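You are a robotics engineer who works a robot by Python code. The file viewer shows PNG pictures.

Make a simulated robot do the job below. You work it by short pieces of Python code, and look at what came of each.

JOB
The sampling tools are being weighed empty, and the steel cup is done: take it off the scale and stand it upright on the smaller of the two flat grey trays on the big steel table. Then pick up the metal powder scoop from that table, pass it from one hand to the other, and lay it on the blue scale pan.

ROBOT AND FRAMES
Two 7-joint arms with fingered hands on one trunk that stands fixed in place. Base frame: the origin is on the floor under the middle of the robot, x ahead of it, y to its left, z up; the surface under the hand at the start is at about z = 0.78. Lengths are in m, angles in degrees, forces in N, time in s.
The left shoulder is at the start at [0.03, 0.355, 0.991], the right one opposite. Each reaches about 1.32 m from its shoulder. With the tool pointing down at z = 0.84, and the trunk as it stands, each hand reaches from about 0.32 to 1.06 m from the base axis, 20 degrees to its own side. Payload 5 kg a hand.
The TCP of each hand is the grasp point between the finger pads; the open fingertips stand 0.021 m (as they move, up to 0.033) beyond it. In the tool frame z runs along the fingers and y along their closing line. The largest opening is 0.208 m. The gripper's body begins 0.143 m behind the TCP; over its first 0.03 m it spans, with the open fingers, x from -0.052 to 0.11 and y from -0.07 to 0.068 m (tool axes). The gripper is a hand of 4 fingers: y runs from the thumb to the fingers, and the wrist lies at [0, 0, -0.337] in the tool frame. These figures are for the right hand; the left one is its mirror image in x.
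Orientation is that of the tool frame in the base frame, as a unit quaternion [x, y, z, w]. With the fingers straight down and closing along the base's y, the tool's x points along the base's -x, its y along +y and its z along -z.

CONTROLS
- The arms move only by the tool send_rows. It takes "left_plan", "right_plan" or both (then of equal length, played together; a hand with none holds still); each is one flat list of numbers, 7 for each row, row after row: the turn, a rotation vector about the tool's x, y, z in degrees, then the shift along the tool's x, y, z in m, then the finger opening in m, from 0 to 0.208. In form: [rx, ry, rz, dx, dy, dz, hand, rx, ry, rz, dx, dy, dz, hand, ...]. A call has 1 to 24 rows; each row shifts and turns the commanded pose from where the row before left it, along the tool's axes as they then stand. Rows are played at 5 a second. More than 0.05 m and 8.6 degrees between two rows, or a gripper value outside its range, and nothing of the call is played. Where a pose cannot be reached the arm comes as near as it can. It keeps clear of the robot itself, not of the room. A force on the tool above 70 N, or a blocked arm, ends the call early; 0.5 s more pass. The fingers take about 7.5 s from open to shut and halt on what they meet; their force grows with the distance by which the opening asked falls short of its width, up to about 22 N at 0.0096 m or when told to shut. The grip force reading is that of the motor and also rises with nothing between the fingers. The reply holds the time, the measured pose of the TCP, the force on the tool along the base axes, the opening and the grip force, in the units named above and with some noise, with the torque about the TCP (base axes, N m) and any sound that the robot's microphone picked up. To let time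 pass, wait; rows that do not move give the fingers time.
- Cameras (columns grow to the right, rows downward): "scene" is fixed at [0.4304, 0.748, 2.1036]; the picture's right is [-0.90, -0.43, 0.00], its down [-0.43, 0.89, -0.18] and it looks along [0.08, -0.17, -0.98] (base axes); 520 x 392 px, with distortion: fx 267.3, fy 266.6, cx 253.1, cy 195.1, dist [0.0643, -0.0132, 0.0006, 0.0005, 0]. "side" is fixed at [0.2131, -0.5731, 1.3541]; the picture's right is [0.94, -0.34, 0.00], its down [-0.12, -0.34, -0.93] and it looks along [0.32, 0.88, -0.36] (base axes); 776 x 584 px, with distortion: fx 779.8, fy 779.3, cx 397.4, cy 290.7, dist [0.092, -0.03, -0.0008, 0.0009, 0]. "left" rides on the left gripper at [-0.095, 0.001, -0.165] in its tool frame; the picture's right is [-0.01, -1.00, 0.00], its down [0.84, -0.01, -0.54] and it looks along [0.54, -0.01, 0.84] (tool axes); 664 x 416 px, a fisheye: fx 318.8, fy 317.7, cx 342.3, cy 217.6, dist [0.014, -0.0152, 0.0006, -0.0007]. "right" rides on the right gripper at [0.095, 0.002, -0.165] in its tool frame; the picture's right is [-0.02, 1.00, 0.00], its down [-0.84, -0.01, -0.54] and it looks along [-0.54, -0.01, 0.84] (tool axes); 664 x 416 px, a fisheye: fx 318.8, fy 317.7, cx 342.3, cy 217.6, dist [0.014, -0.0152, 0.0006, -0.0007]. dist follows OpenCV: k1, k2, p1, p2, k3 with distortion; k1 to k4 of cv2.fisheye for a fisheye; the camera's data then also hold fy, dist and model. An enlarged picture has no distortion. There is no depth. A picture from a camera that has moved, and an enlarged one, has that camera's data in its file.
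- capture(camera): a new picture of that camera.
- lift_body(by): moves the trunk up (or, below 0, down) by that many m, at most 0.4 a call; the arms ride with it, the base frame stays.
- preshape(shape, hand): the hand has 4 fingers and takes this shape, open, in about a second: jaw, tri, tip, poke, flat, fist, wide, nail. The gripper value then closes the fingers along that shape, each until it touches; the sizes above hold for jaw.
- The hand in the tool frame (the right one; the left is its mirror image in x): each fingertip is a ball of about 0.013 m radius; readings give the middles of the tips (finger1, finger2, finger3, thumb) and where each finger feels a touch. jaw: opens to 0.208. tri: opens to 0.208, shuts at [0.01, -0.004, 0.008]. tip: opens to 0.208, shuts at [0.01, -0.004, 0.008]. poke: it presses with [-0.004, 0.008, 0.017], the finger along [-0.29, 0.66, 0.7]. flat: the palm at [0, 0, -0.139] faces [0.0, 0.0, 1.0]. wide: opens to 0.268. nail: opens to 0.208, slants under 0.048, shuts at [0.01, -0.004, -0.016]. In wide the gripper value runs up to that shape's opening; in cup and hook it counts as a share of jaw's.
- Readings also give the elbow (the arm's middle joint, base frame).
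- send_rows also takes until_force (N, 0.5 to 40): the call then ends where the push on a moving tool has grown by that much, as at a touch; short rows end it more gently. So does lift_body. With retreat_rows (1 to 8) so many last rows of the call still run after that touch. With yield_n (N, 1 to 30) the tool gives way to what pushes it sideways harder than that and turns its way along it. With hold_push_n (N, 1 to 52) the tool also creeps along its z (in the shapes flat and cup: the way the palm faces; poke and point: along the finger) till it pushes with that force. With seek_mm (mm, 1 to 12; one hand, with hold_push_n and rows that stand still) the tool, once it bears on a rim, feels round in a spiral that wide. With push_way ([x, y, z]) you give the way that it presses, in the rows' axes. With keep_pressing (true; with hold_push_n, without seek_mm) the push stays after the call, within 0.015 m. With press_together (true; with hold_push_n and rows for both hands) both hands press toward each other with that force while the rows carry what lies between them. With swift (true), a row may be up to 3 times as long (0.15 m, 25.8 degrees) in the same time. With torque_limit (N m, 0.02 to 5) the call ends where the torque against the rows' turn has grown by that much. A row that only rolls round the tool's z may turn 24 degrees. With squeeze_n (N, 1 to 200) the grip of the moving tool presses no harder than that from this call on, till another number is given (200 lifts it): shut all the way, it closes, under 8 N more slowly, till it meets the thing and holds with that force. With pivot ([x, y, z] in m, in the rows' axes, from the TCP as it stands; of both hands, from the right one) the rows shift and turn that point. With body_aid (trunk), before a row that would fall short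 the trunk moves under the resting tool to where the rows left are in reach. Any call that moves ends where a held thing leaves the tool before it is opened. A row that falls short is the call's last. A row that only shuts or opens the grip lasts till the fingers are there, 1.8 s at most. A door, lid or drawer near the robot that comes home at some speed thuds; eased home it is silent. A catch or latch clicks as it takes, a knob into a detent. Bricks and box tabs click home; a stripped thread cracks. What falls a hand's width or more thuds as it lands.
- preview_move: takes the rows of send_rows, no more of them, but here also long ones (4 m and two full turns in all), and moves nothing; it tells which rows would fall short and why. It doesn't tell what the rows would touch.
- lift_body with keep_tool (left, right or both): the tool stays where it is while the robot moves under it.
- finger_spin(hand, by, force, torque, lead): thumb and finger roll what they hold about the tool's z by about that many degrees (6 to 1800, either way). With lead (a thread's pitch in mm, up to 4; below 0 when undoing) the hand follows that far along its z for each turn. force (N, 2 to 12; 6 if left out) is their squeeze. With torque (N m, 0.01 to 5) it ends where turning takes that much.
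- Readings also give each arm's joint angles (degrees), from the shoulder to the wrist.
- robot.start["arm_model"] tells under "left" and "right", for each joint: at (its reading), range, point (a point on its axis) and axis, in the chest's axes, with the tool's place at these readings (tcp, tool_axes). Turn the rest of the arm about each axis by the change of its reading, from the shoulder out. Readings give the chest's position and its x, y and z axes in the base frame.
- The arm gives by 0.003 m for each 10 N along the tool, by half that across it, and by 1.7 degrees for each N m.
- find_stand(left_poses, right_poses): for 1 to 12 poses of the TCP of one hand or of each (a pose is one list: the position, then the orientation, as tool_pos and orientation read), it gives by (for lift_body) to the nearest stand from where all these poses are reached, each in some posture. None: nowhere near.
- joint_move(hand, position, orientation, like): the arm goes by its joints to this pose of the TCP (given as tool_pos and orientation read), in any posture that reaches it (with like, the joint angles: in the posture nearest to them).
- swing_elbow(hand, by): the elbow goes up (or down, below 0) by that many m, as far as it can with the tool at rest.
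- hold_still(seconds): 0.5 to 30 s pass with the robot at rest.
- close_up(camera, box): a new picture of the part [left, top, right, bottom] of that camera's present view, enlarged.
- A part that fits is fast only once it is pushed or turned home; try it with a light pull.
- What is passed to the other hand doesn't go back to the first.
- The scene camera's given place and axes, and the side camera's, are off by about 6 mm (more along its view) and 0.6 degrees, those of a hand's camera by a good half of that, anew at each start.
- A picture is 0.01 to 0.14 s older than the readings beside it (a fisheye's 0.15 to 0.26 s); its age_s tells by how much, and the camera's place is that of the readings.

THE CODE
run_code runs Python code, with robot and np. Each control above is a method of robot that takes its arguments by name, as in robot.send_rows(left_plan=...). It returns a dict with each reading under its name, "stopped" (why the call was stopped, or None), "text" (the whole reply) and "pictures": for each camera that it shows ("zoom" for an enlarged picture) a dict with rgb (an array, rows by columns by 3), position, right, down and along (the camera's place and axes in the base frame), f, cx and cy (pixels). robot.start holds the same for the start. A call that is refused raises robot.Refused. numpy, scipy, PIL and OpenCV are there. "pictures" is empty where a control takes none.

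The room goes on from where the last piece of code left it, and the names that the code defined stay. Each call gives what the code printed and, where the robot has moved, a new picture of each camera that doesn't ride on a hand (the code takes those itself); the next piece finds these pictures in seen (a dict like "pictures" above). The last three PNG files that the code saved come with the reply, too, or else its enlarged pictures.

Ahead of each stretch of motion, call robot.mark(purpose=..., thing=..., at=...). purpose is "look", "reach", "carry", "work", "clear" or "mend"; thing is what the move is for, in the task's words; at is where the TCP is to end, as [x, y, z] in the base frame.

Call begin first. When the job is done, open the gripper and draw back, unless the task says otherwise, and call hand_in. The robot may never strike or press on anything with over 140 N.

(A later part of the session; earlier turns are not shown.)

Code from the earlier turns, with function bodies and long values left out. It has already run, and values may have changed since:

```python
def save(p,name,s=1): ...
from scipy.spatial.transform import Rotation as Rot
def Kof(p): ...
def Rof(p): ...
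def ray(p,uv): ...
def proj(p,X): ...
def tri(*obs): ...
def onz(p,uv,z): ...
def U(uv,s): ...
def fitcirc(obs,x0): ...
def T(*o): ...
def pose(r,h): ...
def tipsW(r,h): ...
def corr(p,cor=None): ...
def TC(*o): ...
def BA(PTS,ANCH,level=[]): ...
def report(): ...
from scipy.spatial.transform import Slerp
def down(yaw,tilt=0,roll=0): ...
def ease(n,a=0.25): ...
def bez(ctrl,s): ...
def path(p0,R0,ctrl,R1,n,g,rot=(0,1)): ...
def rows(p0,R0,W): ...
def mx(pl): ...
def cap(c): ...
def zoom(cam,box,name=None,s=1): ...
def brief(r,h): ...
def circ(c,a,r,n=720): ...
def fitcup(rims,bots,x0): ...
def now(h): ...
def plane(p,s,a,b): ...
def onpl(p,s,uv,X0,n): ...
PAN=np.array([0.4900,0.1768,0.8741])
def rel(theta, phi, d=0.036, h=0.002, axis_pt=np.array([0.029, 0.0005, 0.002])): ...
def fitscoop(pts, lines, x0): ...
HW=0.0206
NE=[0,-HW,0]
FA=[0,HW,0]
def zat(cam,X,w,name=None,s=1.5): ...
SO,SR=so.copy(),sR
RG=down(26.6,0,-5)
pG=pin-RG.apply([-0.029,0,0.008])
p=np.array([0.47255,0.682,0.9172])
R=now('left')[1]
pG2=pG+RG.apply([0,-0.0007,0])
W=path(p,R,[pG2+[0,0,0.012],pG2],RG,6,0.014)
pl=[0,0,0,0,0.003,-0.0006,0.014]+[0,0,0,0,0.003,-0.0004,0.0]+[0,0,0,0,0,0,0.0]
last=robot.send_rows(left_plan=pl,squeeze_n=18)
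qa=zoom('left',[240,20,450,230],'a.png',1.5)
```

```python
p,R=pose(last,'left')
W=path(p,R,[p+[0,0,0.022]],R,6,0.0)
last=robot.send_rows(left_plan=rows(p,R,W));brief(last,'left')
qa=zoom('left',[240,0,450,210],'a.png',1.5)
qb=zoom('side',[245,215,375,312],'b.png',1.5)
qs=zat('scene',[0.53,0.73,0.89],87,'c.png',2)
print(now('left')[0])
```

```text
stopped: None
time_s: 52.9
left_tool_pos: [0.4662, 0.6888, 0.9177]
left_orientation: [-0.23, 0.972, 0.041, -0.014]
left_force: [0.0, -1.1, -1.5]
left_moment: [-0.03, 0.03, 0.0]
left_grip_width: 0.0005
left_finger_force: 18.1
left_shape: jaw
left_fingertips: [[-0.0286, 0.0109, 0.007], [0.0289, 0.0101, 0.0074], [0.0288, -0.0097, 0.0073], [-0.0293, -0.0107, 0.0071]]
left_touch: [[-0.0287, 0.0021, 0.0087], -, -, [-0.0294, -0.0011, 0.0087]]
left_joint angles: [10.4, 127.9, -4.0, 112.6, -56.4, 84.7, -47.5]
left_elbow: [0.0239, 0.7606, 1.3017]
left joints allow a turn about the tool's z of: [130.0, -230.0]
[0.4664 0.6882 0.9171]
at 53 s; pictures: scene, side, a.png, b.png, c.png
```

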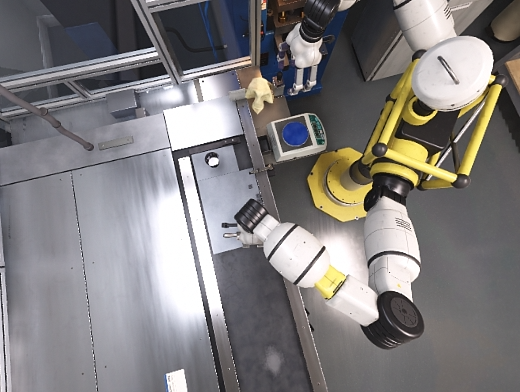

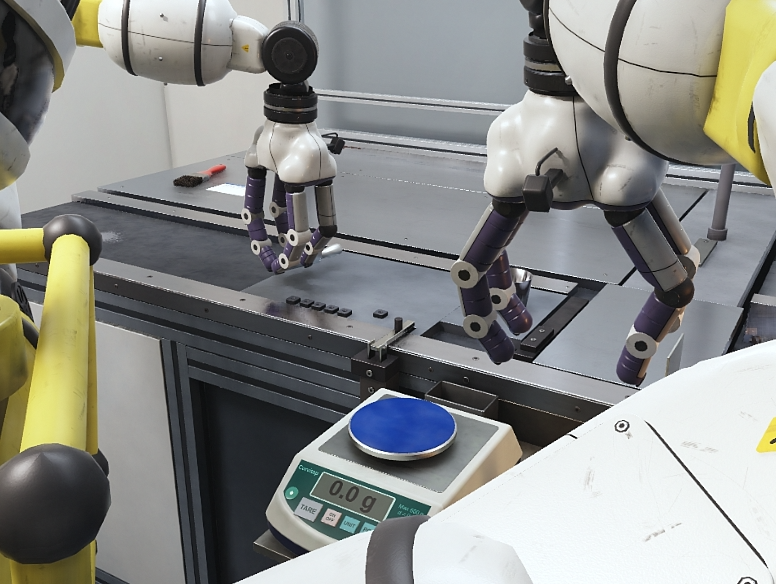

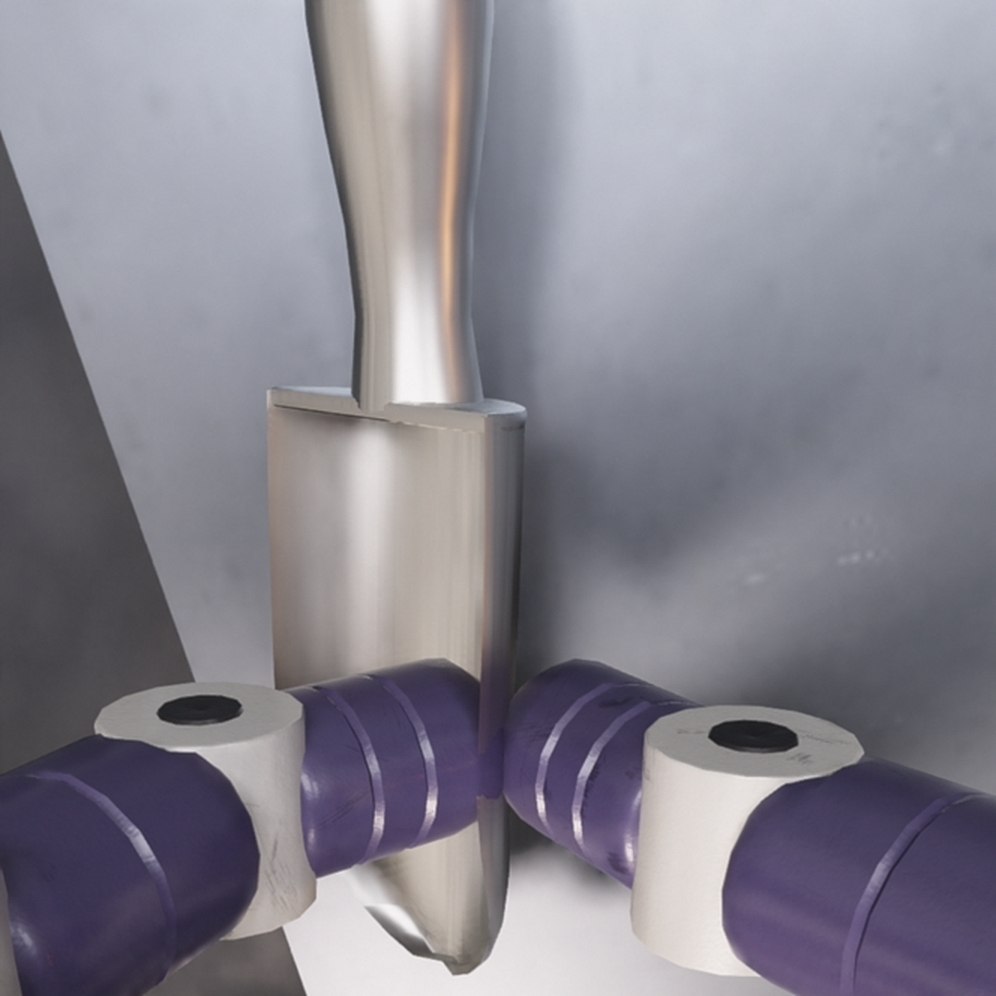

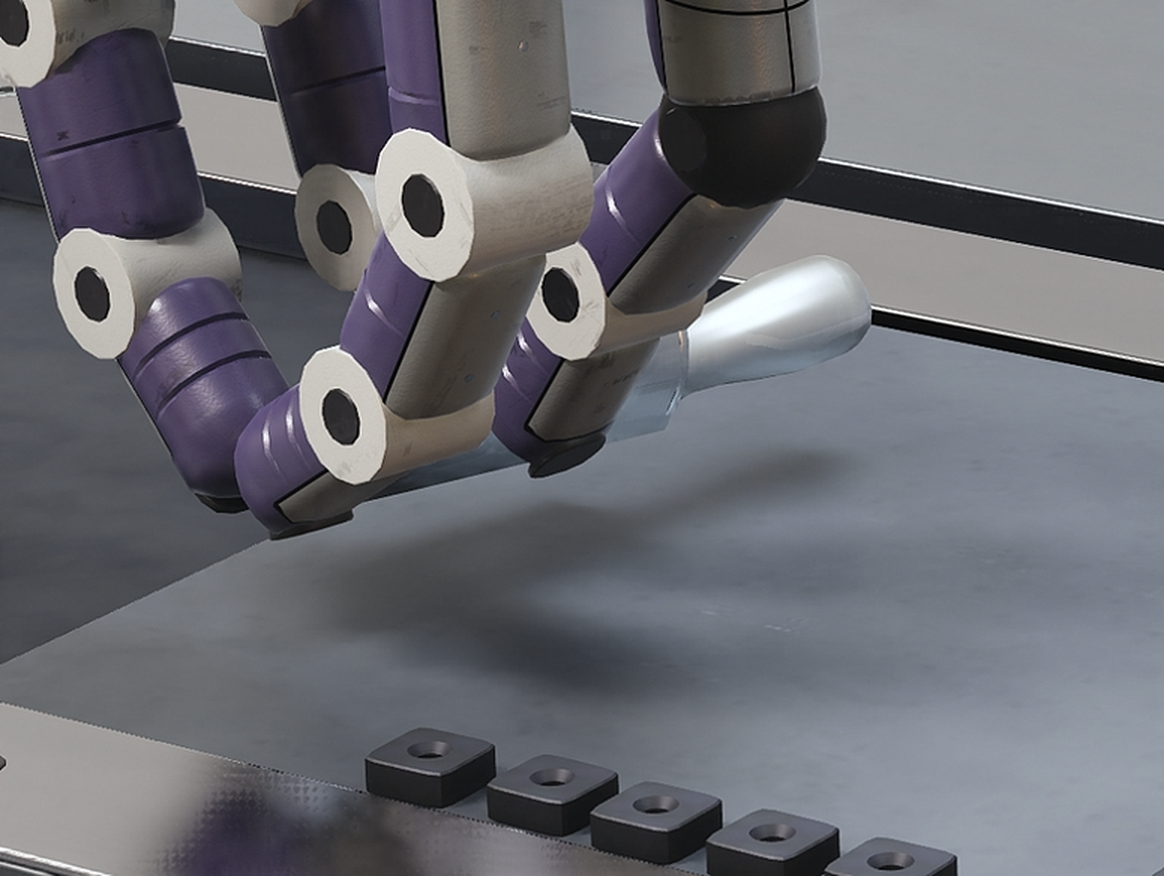

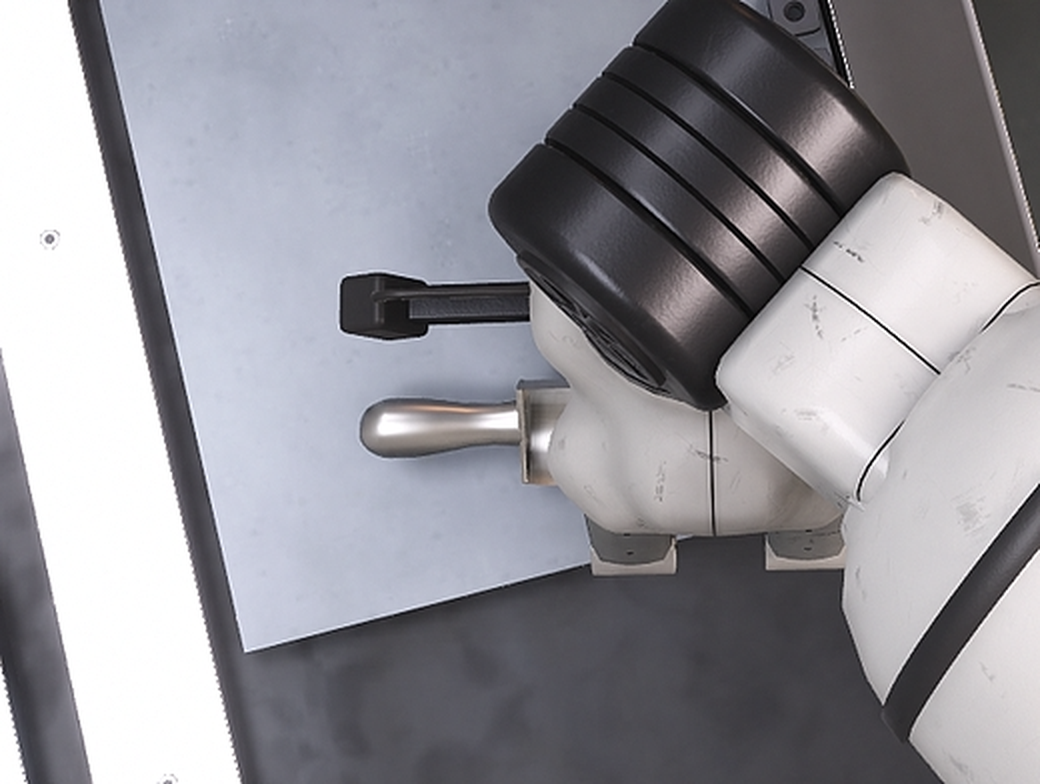

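```python
pl_,Rl_=now('left')
print('near',TC((qa,1.5,(486,416)),(qs,2,(521,391))),'far',TC((qa,1.5,(268,390)),(qs,2,(523,482))))
so,sR,e=fitscoop([(qa,1.5,(486,416),NE,1),(qa,1.5,(268,390),FA,1),(qs,2,(521,391),NE,.4),(qs,2,(523,482),FA,.4)],
  [(qa,1.5,(276,685),FA,0,1),(qa,1.5,(480,780),NE,0,1),(qa,1.5,(525,440),[0,0,0],HW,1),(qa,1.5,(516,670),[0,0,0],HW,1),(qb,1.5,(660,432),[0,0,0],HW,.6),(qb,1.5,(450,481),[0,0,0],HW,.6)],
  np.r_[pl_+Rl_.apply([-0.076,0.017,0.017]),(Rl_*Rot.from_euler('x',40,degrees=True)).as_rotvec()])
print(e);print('origin in tool',Rl_.inv().apply(so-pl_),(Rl_.inv()*sR).as_euler('ZYX',degrees=True))
KN=SR.inv().apply(np.array([0.5743,0.7559,0.8831])-SO);NO=SR.inv().apply(np.array([0.4521,0.6879,0.8726])-SO);print(KN,NO)
for nm,M in dict(near=NE,far=FA,nearc=[0.047,-HW,0],knob=KN,nose=NO).items(): print(nm,Rl_.inv().apply(so+sR.apply(M)-pl_),proj(corr(qa),so+sR.apply(M))*1.5,proj(corr(qb),so+sR.apply(M))*1.5)
k=TC((qb,1.5,(817,308)),(qs,2,(390,428)));print(k,Rl_.inv().apply(k[0]-pl_))
for nm,uv,x in [('f2 DIP',(92,293),.045),('f3 DIP',(340,416),.045),('f3 PIP',(422,205),.046),('th DIP',(560,294),-.014),('th PIP',(740,135),-.029)]:
    print(nm,Rl_.inv().apply(onpl(qb,1.5,uv,pl_+Rl_.apply([x,0,0]),Rl_.apply([1,0,0]))-pl_))
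qd=zoom('side',[230,10,390,290],'a.png',2)
qe=zoom('side',[440,40,720,390],'b.png',2)
```

```text
near (array([0.5318, 0.7277, 0.91  ]), array([0.4, 0.4])) far (array([0.5179, 0.7572, 0.8923]), array([0.4, 0.4]))
[ 0.6  0.3 -0.1 -0.1 -0.3 -0.  -0.   0.6 -0.  -0.4 -0.1 -0.  -0.6  0.4
  0.1  0.5  0.1 -0. ]
origin in tool [-0.0769  0.0212  0.0157] [ 1.63    1.9449 39.2469]
[-0.0492  0.0004  0.0042] [ 0.0904 -0.0024  0.017 ]
near [-0.0769  0.0052  0.0027] [[490.9336 415.679 ]] [[673.6541 298.7437]]
far [-0.077   0.0371  0.0287] [[266.0122 391.8182]] [[566.8999 370.4648]]
nearc [-0.03    0.0066  0.0011] [[477.0199 781.3398]] [[486.244 340.746]]
knob [-0.1259  0.0174  0.0208] [[390.2006 -81.7965]] [[812.6186 311.9815]]
nose [0.0141 0.0112 0.0243] [[450.6521 966.4515]] [[289.9525 495.5611]]
(array([0.5708, 0.7604, 0.8982]), array([0.2, 0.2])) [-0.1258  0.0164  0.0196]
f2 DIP [ 0.045   0.0324 -0.0179]
f3 DIP [ 0.045  -0.0423 -0.0179]
f3 PIP [ 0.046  -0.0658 -0.0666]
th DIP [-0.014  -0.0337 -0.0255]
th PIP [-0.029  -0.0657 -0.0639]
at 53 s; pictures: a.png, b.png
```

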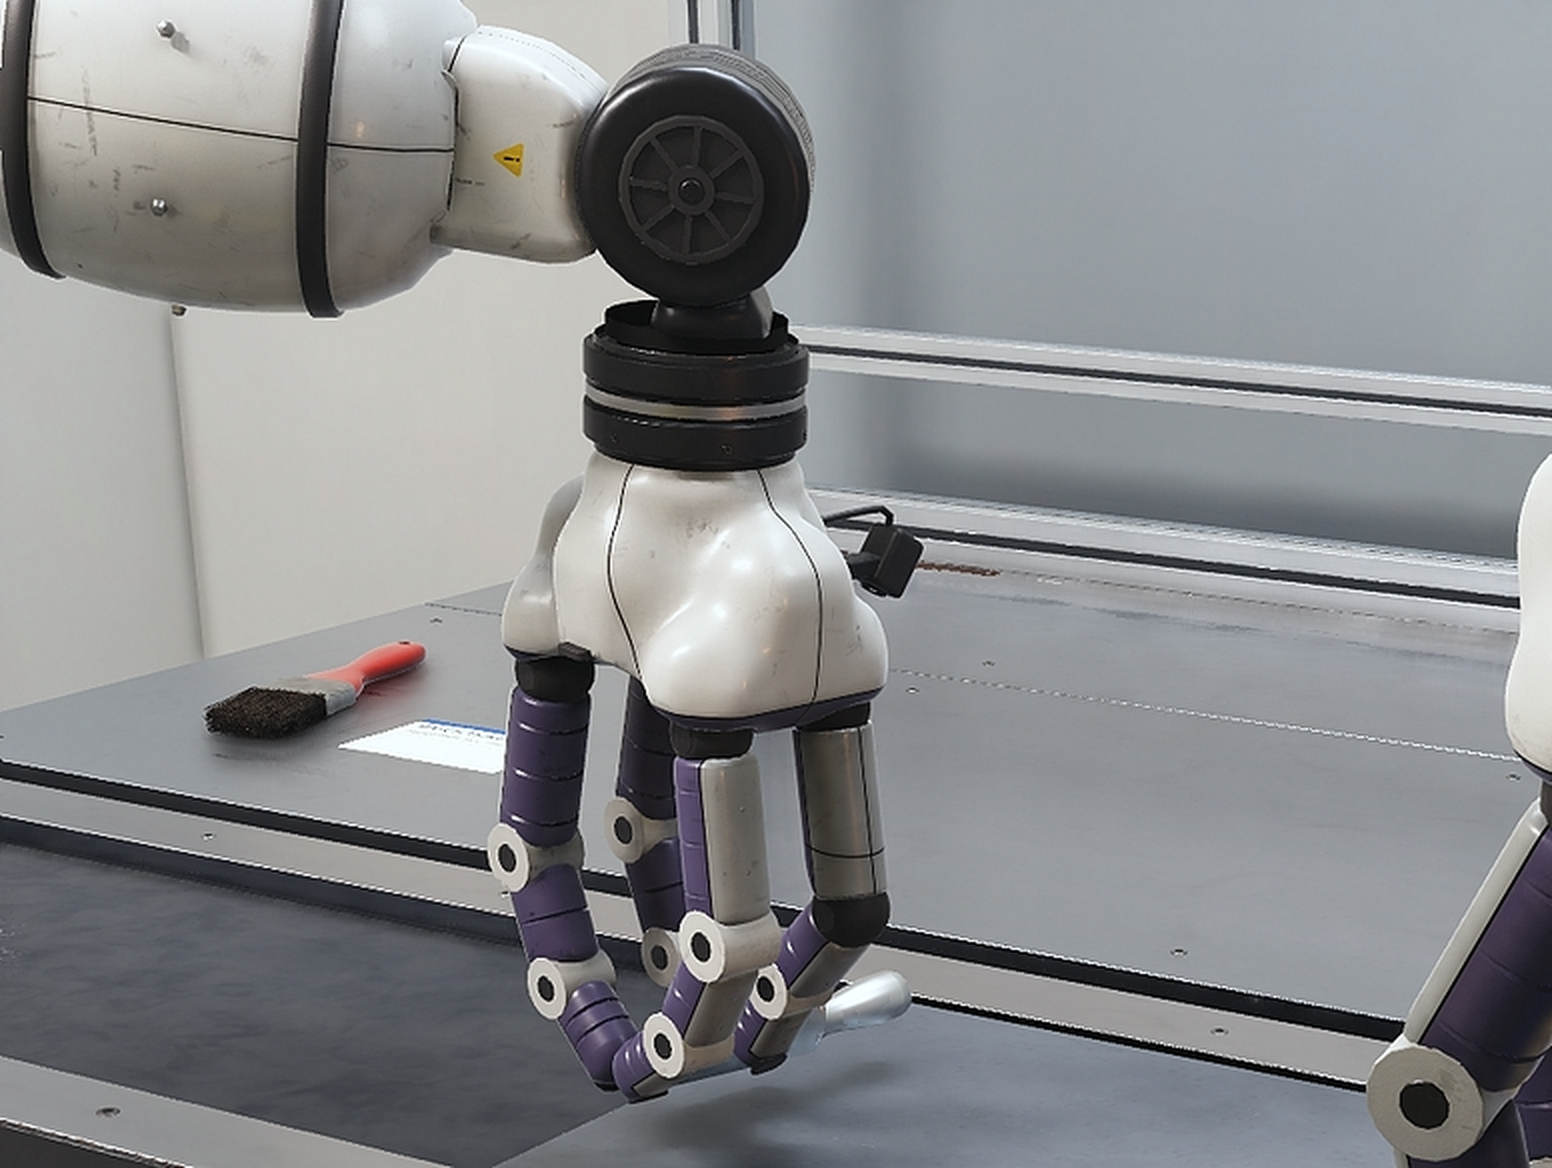

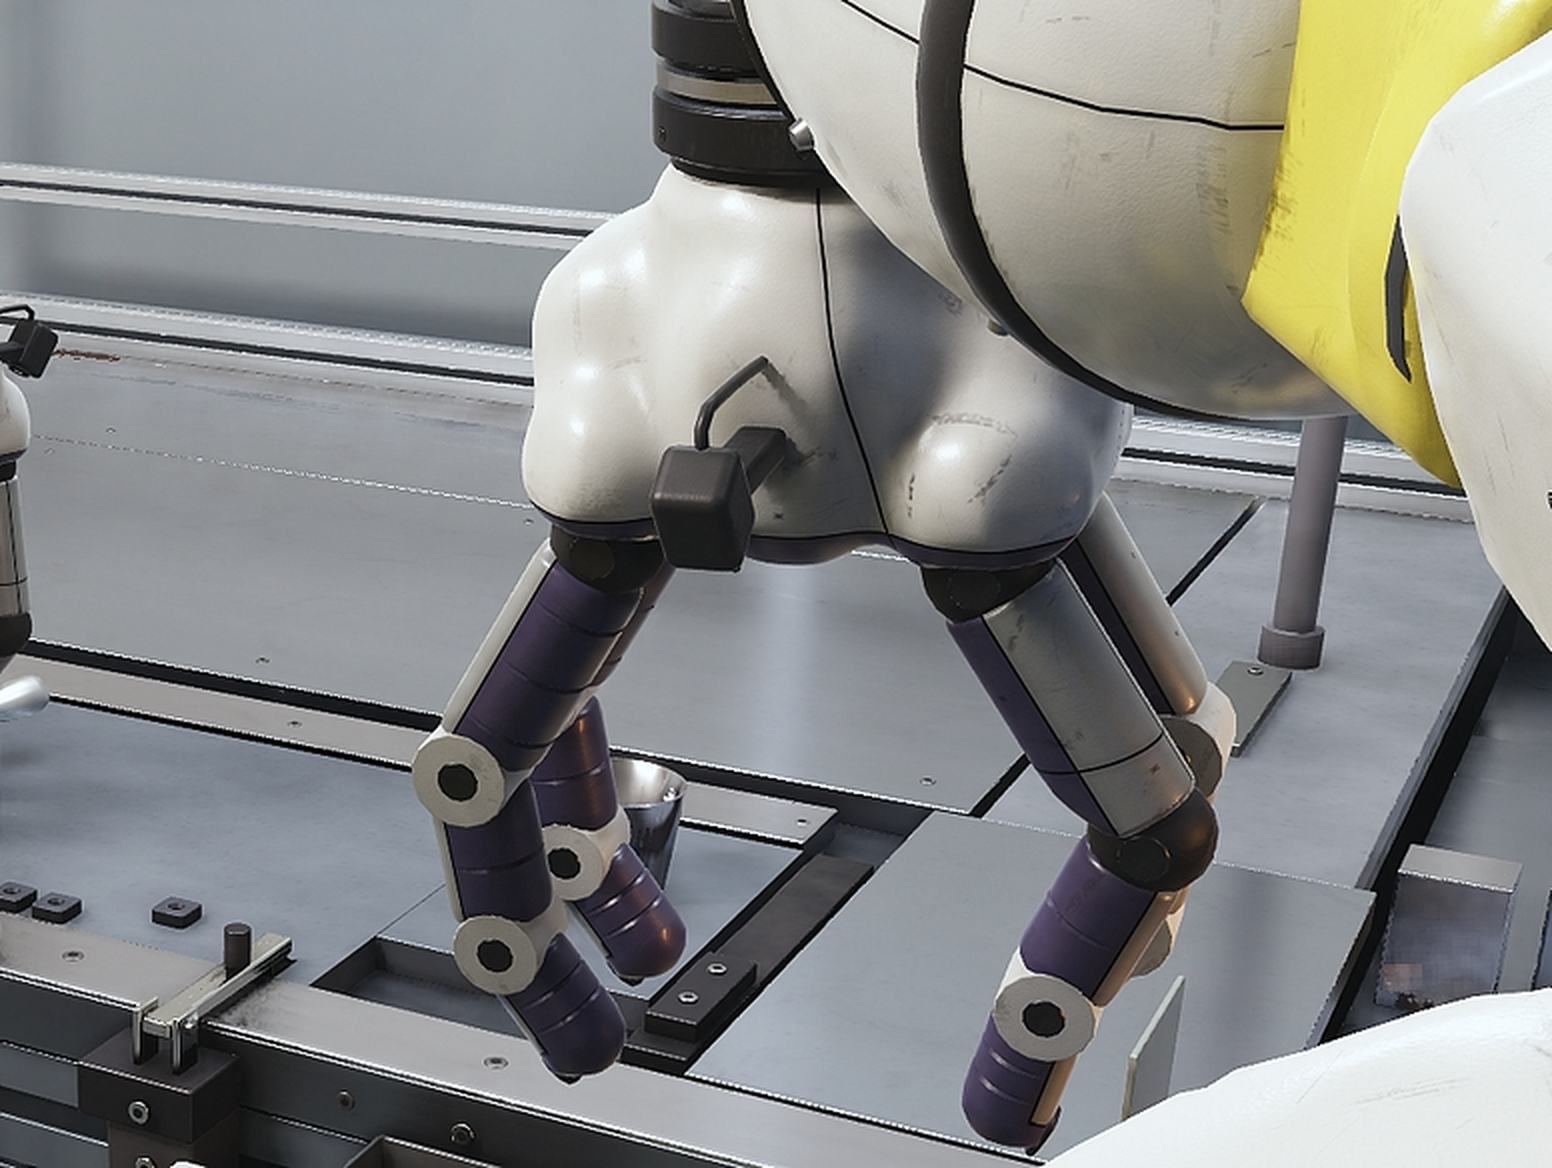

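```python
SL=(Rl_.inv().apply(so-pl_),Rl_.inv()*sR)   # scoop in the left tool
def spheres(h,op):
    out=[];m=1 if h=='right' else -1;y=op/2+0.013
    def capsule(a,b,r,n=6):
        for t in np.linspace(0,1,n): out.append(np.r_[np.array(a)*(1-t)+np.array(b)*t,r])
    for x in (.029,-.029):
        for s in (1,-1):
            tip=[x,s*y,.008];dip=[x,s*(y*.9+.028),-.02];pip=[x,s*(.055+y*.55),-.067];mcp=[x,s*.044,-.132]
            capsule(tip,dip,.0135);capsule(dip,dip,.019,1);capsule(dip,pip,.015);capsule(pip,pip,.021,1);capsule(pip,mcp,.017,8)
            capsule([x,s*.044,-.150],[x*.8,s*.035,-.2],.027)
    capsule([0,0,-.17],[0,0,-.28],.046);capsule([0,0,-.337],[0,0,-.337],.072,1)
    capsule([m*.05,0,-.17],[m*.095,0,-.172],.012);capsule([m*.097,0,-.172],[m*.097,0,-.172],.022,1)
    return np.array(out)
def clear(pl,Rl,ol,pr,Rr,orr):
    A=spheres('left',ol);B_=spheres('right',orr);a=pl+Rl.apply(A[:,:3]);b=pr+Rr.apply(B_[:,:3])
    D=np.linalg.norm(a[:,None]-b[None],axis=2)-A[:,3:]-B_[:,3][None];i,j=np.unravel_index(D.argmin(),D.shape);return D.min().round(4),A[i,:3],B_[j,:3]
TH=13
def rgrasp(so,sR,xs=0.0105,h=0.0035,th=TH):
    Rr=sR*Rot.from_euler('y',th,degrees=True);return so+sR.apply([xs,0,h])-Rr.apply([0.029,0,0.0078]),Rr
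for yaw in (160,175):
    sRH=down(yaw,0,5);soH=PAN+[0,0,0.082]-sRH.apply([0.0315,0,0])
    RH=sRH*SL[1].inv();pH=soH-RH.apply(SL[0]);pG,RG=rgrasp(soH,sRH);pPre=pG+sRH.apply([-0.045,0.004,-0.06])
    print(yaw,pH,pG,pPre,'wrists',pH+RH.apply([0,0,-.337]),pG+RG.apply([0,0,-.337]))
    print(clear(pH,RH,0,pG,RG,.06),clear(pH,RH,0.02,pG,RG,.036),clear(pH,RH,0,pPre,RG,.06))
    pL,RL=pose(last,'left');pR,RR=pose(last,'right')
    WL=path(pL,RL,[pL+[0.03,-0.04,0.04],[0.60,0.50,0.975],[0.585,0.33,0.975],pH],RH,24,0.0,rot=(0.02,0.98))
    WR=path(pR,RR,[[0.44,0.04,1.04],pPre],RG,24,0.062)
    a_,b_=rows(pL,RL,WL),rows(pR,RR,WR);print(mx(a_),mx(b_))
    print([float(clear(l[0],l[1],0,r[0],r[1],.07)[0]) for l,r in zip(WL,WR)][12:])
    print(robot.preview_move(left_plan=a_,right_plan=b_)['text'])
    sRP=down(yaw);soP=PAN+[0,0,0.0206]-sRP.apply([0.0315,0,0]);pP,RP=rgrasp(soP,sRP)
    print(robot.preview_move(left_plan=rows(pL,RL,WL[1::2]+[WL[-1],(pH+RH.apply([0.08,0,-0.08]),RH,0)]),right_plan=rows(pR,RR,WR[1::2]+[(pG,RG,.06),(pP,RP,.06)]))['text'])
```

```text
160 [0.5417 0.1864 0.9538] [0.4421 0.1944 0.9537] [0.3967 0.2012 1.0131] wrists [0.6173 0.3606 1.2322] [0.3611 0.1935 1.2808]
(np.float64(0.0119), array([-0.029 , -0.0237, -0.0032]), array([ 0.029, -0.043,  0.008])) (np.float64(0.0155), array([-0.029, -0.023,  0.008]), array([ 0.029, -0.031,  0.008])) (np.float64(0.028), array([-0.097,  0.   , -0.172]), array([ 0.029 , -0.0786, -0.067 ]))
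(24, np.float64(7.2), np.float64(0.0273)) (24, np.float64(5.88), np.float64(0.015))
[0.2266, 0.1829, 0.145, 0.1162, 0.0992, 0.0775, 0.0451, 0.0234, 0.0293, 0.042, 0.029, 0.0256]
every row is in reach
left fingertips at the last pose, as now bent (base frame): [[0.511, 0.182, 0.954], [0.566, 0.163, 0.951], [0.571, 0.179, 0.94], [0.516, 0.199, 0.942]]
right fingertips at the last pose, as now bent (base frame): [[0.404, 0.135, 1.007], [0.352, 0.155, 0.994], [0.392, 0.267, 1.004], [0.445, 0.247, 1.017]]
every row is in reach
left fingertips at the last pose, as now bent (base frame): [[0.604, 0.196, 1.017], [0.658, 0.177, 1.014], [0.664, 0.193, 1.003], [0.609, 0.214, 1.005]]
right fingertips at the last pose, as now bent (base frame): [[0.45, 0.127, 0.891], [0.397, 0.147, 0.878], [0.437, 0.259, 0.878], [0.491, 0.24, 0.891]]
175 [0.5375 0.1994 0.9538] [0.4392 0.1815 0.9537] [0.3936 0.1762 1.0131] wrists [0.5654 0.3873 1.2322] [0.3612 0.1596 1.2808]
(np.float64(0.0119), array([-0.029 , -0.0237, -0.0032]), array([ 0.029, -0.043,  0.008])) (np.float64(0.0155), array([-0.029, -0.023,  0.008]), array([ 0.029, -0.031,  0.008])) (np.float64(0.028), array([-0.097,  0.   , -0.172]), array([ 0.029 , -0.0786, -0.067 ]))
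(24, np.float64(7.97), np.float64(0.0267)) (24, np.float64(6.63), np.float64(0.0142))
[0.2374, 0.1984, 0.1661, 0.1428, 0.1256, 0.0976, 0.0604, 0.0398, 0.0404, 0.0439, 0.0296, 0.0256]
every row is in reach
left fingertips at the last pose, as now bent (base frame): [[0.508, 0.187, 0.954], [0.566, 0.183, 0.951], [0.567, 0.2, 0.94], [0.509, 0.205, 0.942]]
right fingertips at the last pose, as now bent (base frame): [[0.418, 0.113, 1.006], [0.362, 0.12, 0.993], [0.372, 0.239, 1.004], [0.428, 0.233, 1.017]]
every row is in reach
left fingertips at the last pose, as now bent (base frame): [[0.594, 0.225, 1.017], [0.652, 0.221, 1.014], [0.653, 0.237, 1.003], [0.595, 0.243, 1.005]]
right fingertips at the last pose, as now bent (base frame): [[0.464, 0.118, 0.891], [0.408, 0.123, 0.878], [0.418, 0.243, 0.878], [0.474, 0.238, 0.891]]
at 53 s; pictures: scene, side
```

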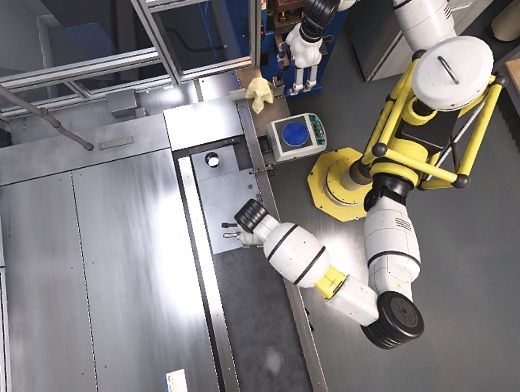

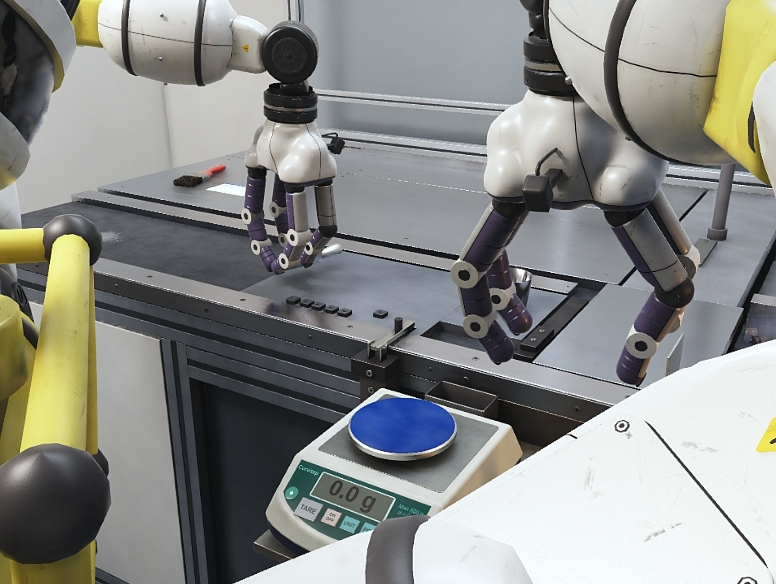

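```python
YAW=170
sRH=down(YAW,0,5);soH=PAN+[0,0,0.082]-sRH.apply([0.0315,0,0])
RH=sRH*SL[1].inv();pH=soH-RH.apply(SL[0]);pG,RG=rgrasp(soH,sRH);pPre=pG+sRH.apply([-0.045,0.006,-0.06])
pL,RL=pose(last,'left');pR,RR=pose(last,'right')
def sl(A,B_,t): return Slerp([0,1],Rot.concatenate([A,B_]))(t)
WL=path(pL,RL,[pL+[0.025,-0.03,0.03],[0.57,0.54,0.955]],sl(RL,RH,0.42),14,0.0)
WR=path(pR,RR,[[0.52,0.035,1.04],[0.46,0.085,1.033]],sl(RR,RG,0.55),14,0.062)
a_,b_=rows(pL,RL,WL),rows(pR,RR,WR);print(mx(a_),mx(b_))
pv=robot.preview_move(left_plan=a_,right_plan=b_)['text'];print(pv)
assert pv.startswith('every row')
robot.mark(purpose='carry',thing='metal powder scoop',at=list(map(float,pH)))
last=robot.send_rows(left_plan=a_,right_plan=b_);brief(last,'both')
qa=zoom('left',[240,0,450,210],'a.png',1.5)
p,R=pose(last,'left')
qb=zat('side',p+R.apply([-0.05,0.01,0.01]),140,'b.png')
```

```text
(14, np.float64(5.33), np.float64(0.0163)) (14, np.float64(6.01), np.float64(0.0137))
every row is in reach
left fingertips at the last pose, as now bent (base frame): [[0.56, 0.567, 0.947], [0.558, 0.51, 0.956], [0.577, 0.508, 0.95], [0.581, 0.565, 0.94]]
right fingertips at the last pose, as now bent (base frame): [[0.418, 0.034, 1.016], [0.396, 0.088, 1.013], [0.504, 0.135, 1.033], [0.527, 0.081, 1.037]]
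stopped: None
time_s: 56.4
left_tool_pos: [0.5714, 0.5378, 0.9544]
left_orientation: [-0.67, 0.723, 0.052, -0.163]
left_force: [0.2, -0.4, -1.8]
left_moment: [-0.08, 0.03, 0.03]
left_grip_width: 0.0005
left_finger_force: 18.0
left_shape: jaw
left_fingertips: [[-0.0286, 0.0109, 0.007], [0.0289, 0.0101, 0.0074], [0.0288, -0.0097, 0.0073], [-0.0293, -0.0107, 0.0071]]
left_touch: [[-0.0281, 0.0012, 0.0087], -, -, [-0.0292, -0.0015, 0.0093]]
left_joint angles: [-22.3, 136.3, 22.5, 91.1, -35.4, 95.8, 12.4]
left_elbow: [0.2172, 0.6951, 1.3201]
right_tool_pos: [0.46, 0.0843, 1.0316]
right_orientation: [0.831, -0.549, 0.075, -0.053]
right_force: [-0.3, -0.4, 0.5]
right_moment: [0.01, 0.04, -0.01]
right_grip_width: 0.0622
right_finger_force: 0.0
right_shape: jaw
right_fingertips: [[0.0289, 0.0429, 0.0079], [-0.0288, 0.043, 0.0076], [-0.029, -0.0427, 0.0087], [0.0285, -0.0434, 0.0082]]
right_joint angles: [124.2, 6.4, -76.1, 100.7, -65.6, 100.6, 76.3]
right_elbow: [0.4587, -0.3769, 1.2682]
left joints allow a turn about the tool's z of: [200.0, -170.0]
right joints allow a turn about the tool's z of: [130.0, -250.0]
at 56 s; pictures: scene, side, a.png, b.png
```

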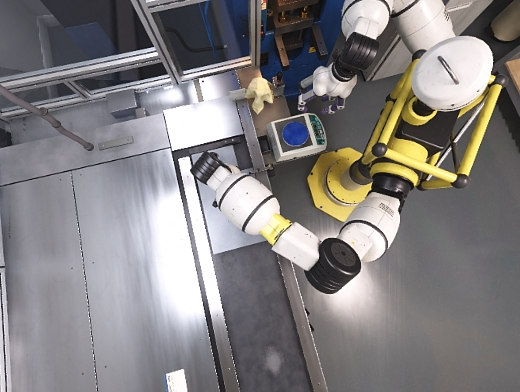

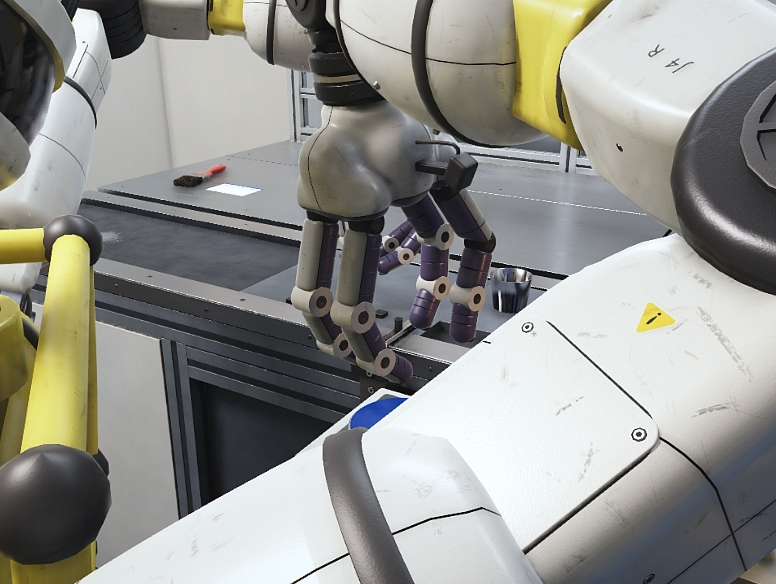

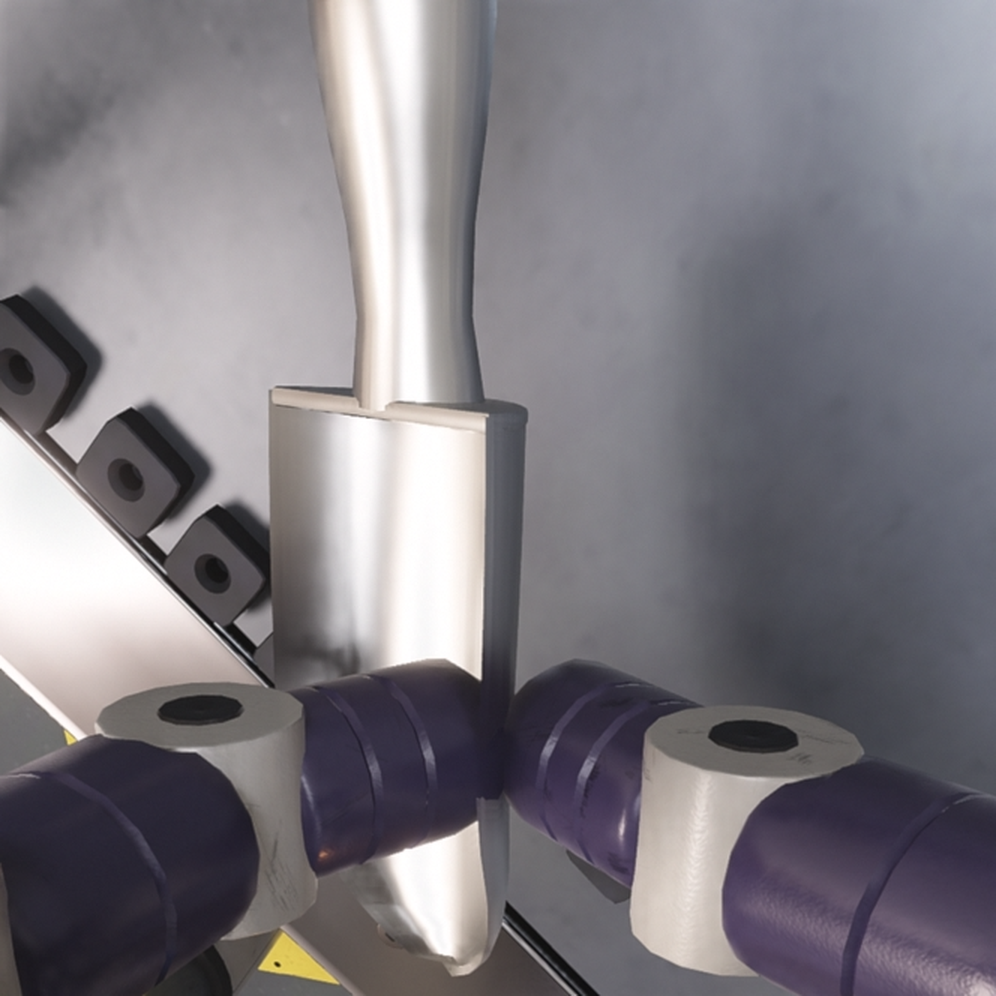

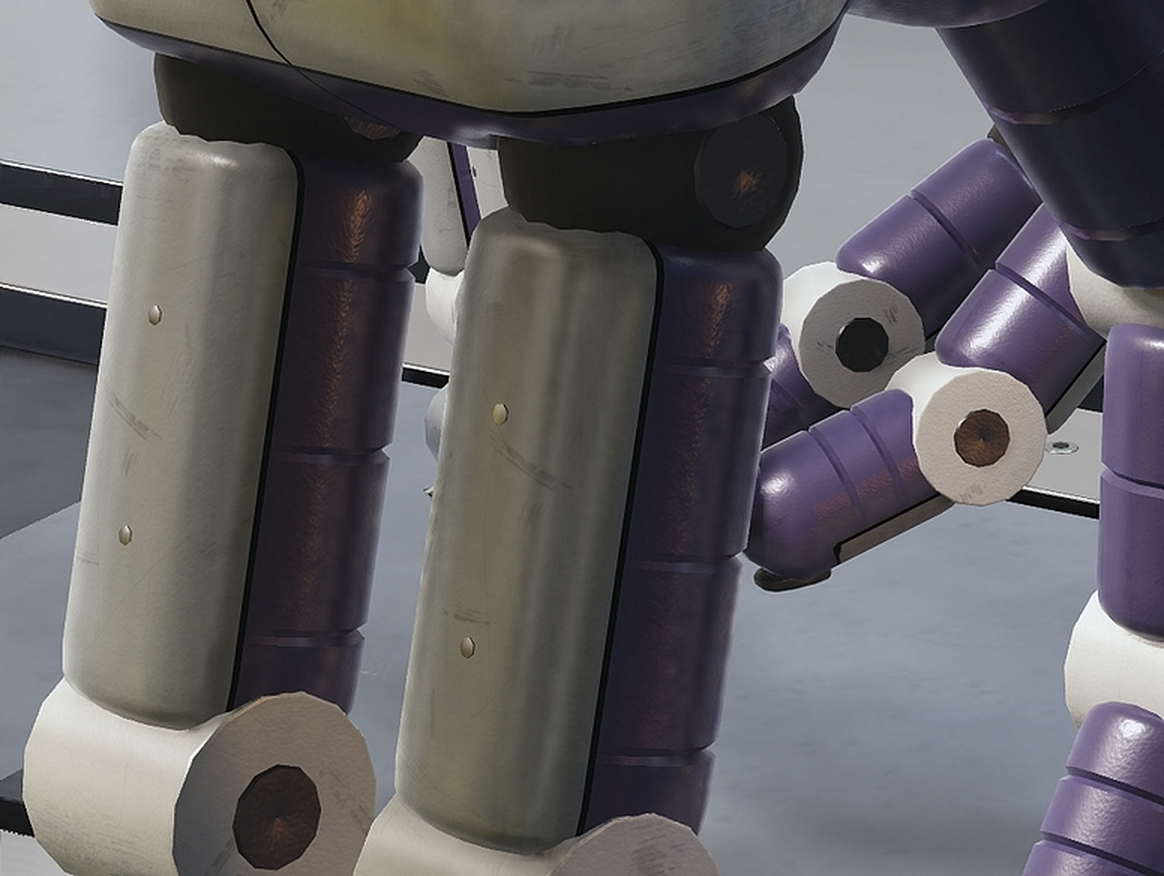

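```python
pL,RL=pose(last,'left');pR,RR=pose(last,'right')
n=18
pPre=pG+sRH.apply([-0.035,0.006,-0.05])
WL=path(pL,RL,[[0.60,0.46,0.972],[0.585,0.30,0.968],pH],RH,n,0.0)
WR=path(pR,RR,[[0.40,0.13,1.028],pPre],RG,n,0.062)
a_,b_=rows(pL,RL,WL),rows(pR,RR,WR);print(mx(a_),mx(b_))
cl=[float(clear(l[0],l[1],0,r[0],r[1],.062)[0]) for l,r in zip(WL,WR)];print(cl)
SC=np.array([[x,0,0.005,0.012] for x in (-.049,-.035,-.02,-.01)]+[[x,0,0,0.0206] for x in (.005,.02,.04,.06,.075)])
def sclear(so,sR,h,p,R,op):
    A=spheres(h,op);return float((np.linalg.norm((so+sR.apply(SC[:,:3]))[:,None]-(p+R.apply(A[:,:3]))[None],axis=2)-SC[:,3:]-A[:,3]).min().round(4))
sc=[sclear(l[0]+l[1].apply(SL[0]),l[1]*SL[1],'right',r[0],r[1],.062) for l,r in zip(WL,WR)];print(sc)
pv=robot.preview_move(left_plan=a_,right_plan=b_)['text'];print(pv)
assert pv.startswith('every row') and min(cl)>0.02 and min(sc)>0.015
last=robot.send_rows(left_plan=a_,right_plan=b_);brief(last,'both')
qa=zoom('left',[240,0,450,210],'a.png',1.5)
qr=zoom('right',[220,20,470,270],'b.png',2)
p,R=pose(last,'left')
qb=zat('side',p+R.apply([-0.07,0.01,0.0]),220,'c.png')
```

```text
(18, np.float64(5.72), np.float64(0.0239)) (18, np.float64(3.82), np.float64(0.0083))
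[0.3422, 0.3254, 0.3003, 0.2709, 0.2415, 0.2147, 0.1912, 0.1717, 0.1566, 0.1354, 0.1152, 0.0863, 0.0597, 0.0415, 0.0368, 0.0417, 0.0322, 0.0258]
[0.375, 0.3593, 0.3353, 0.3065, 0.2767, 0.2481, 0.2213, 0.1966, 0.1747, 0.1562, 0.1316, 0.1089, 0.083, 0.053, 0.0306, 0.0253, 0.0298, 0.0327]
every row is in reach
left fingertips at the last pose, as now bent (base frame): [[0.507, 0.188, 0.955], [0.564, 0.179, 0.952], [0.566, 0.195, 0.941], [0.509, 0.206, 0.943]]
right fingertips at the last pose, as now bent (base frame): [[0.426, 0.135, 0.999], [0.37, 0.146, 0.986], [0.385, 0.23, 0.994], [0.44, 0.219, 1.007]]
stopped: None
time_s: 60.4
left_tool_pos: [0.5372, 0.1962, 0.9524]
left_orientation: [0.953, -0.077, -0.046, 0.29]
left_force: [-0.2, -0.1, -1.3]
left_moment: [-0.11, -0.05, -0.03]
left_grip_width: 0.0005
left_finger_force: 18.2
left_shape: jaw
left_fingertips: [[-0.0286, 0.0109, 0.007], [0.0289, 0.0101, 0.0074], [0.0288, -0.0097, 0.0073], [-0.0293, -0.0107, 0.0071]]
left_touch: [[-0.0281, 0.0024, 0.0085], -, -, [-0.0297, -0.0013, 0.0094]]
left_joint angles: [-25.4, 136.9, 38.7, 113.1, -18.5, 61.3, 113.4]
left_elbow: [0.2348, 0.6869, 1.3216]
right_tool_pos: [0.4035, 0.1825, 1.0044]
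right_orientation: [0.988, -0.091, 0.118, -0.037]
right_force: [-0.6, -0.7, 1.6]
right_moment: [0.07, -0.07, -0.01]
right_grip_width: 0.0622
right_finger_force: 0.1
right_shape: jaw
right_fingertips: [[0.0289, 0.0429, 0.0079], [-0.0288, 0.043, 0.0076], [-0.029, -0.0427, 0.0087], [0.0285, -0.0434, 0.0082]]
right_joint angles: [122.8, -4.4, -73.4, 100.0, -71.6, 98.7, 29.5]
right_elbow: [0.4609, -0.2841, 1.2561]
left joints allow a turn about the tool's z of: [310.0, -70.0]
right joints allow a turn about the tool's z of: [160.0, -200.0]
at 60 s; pictures: scene, side, a.png, b.png, c.png
```

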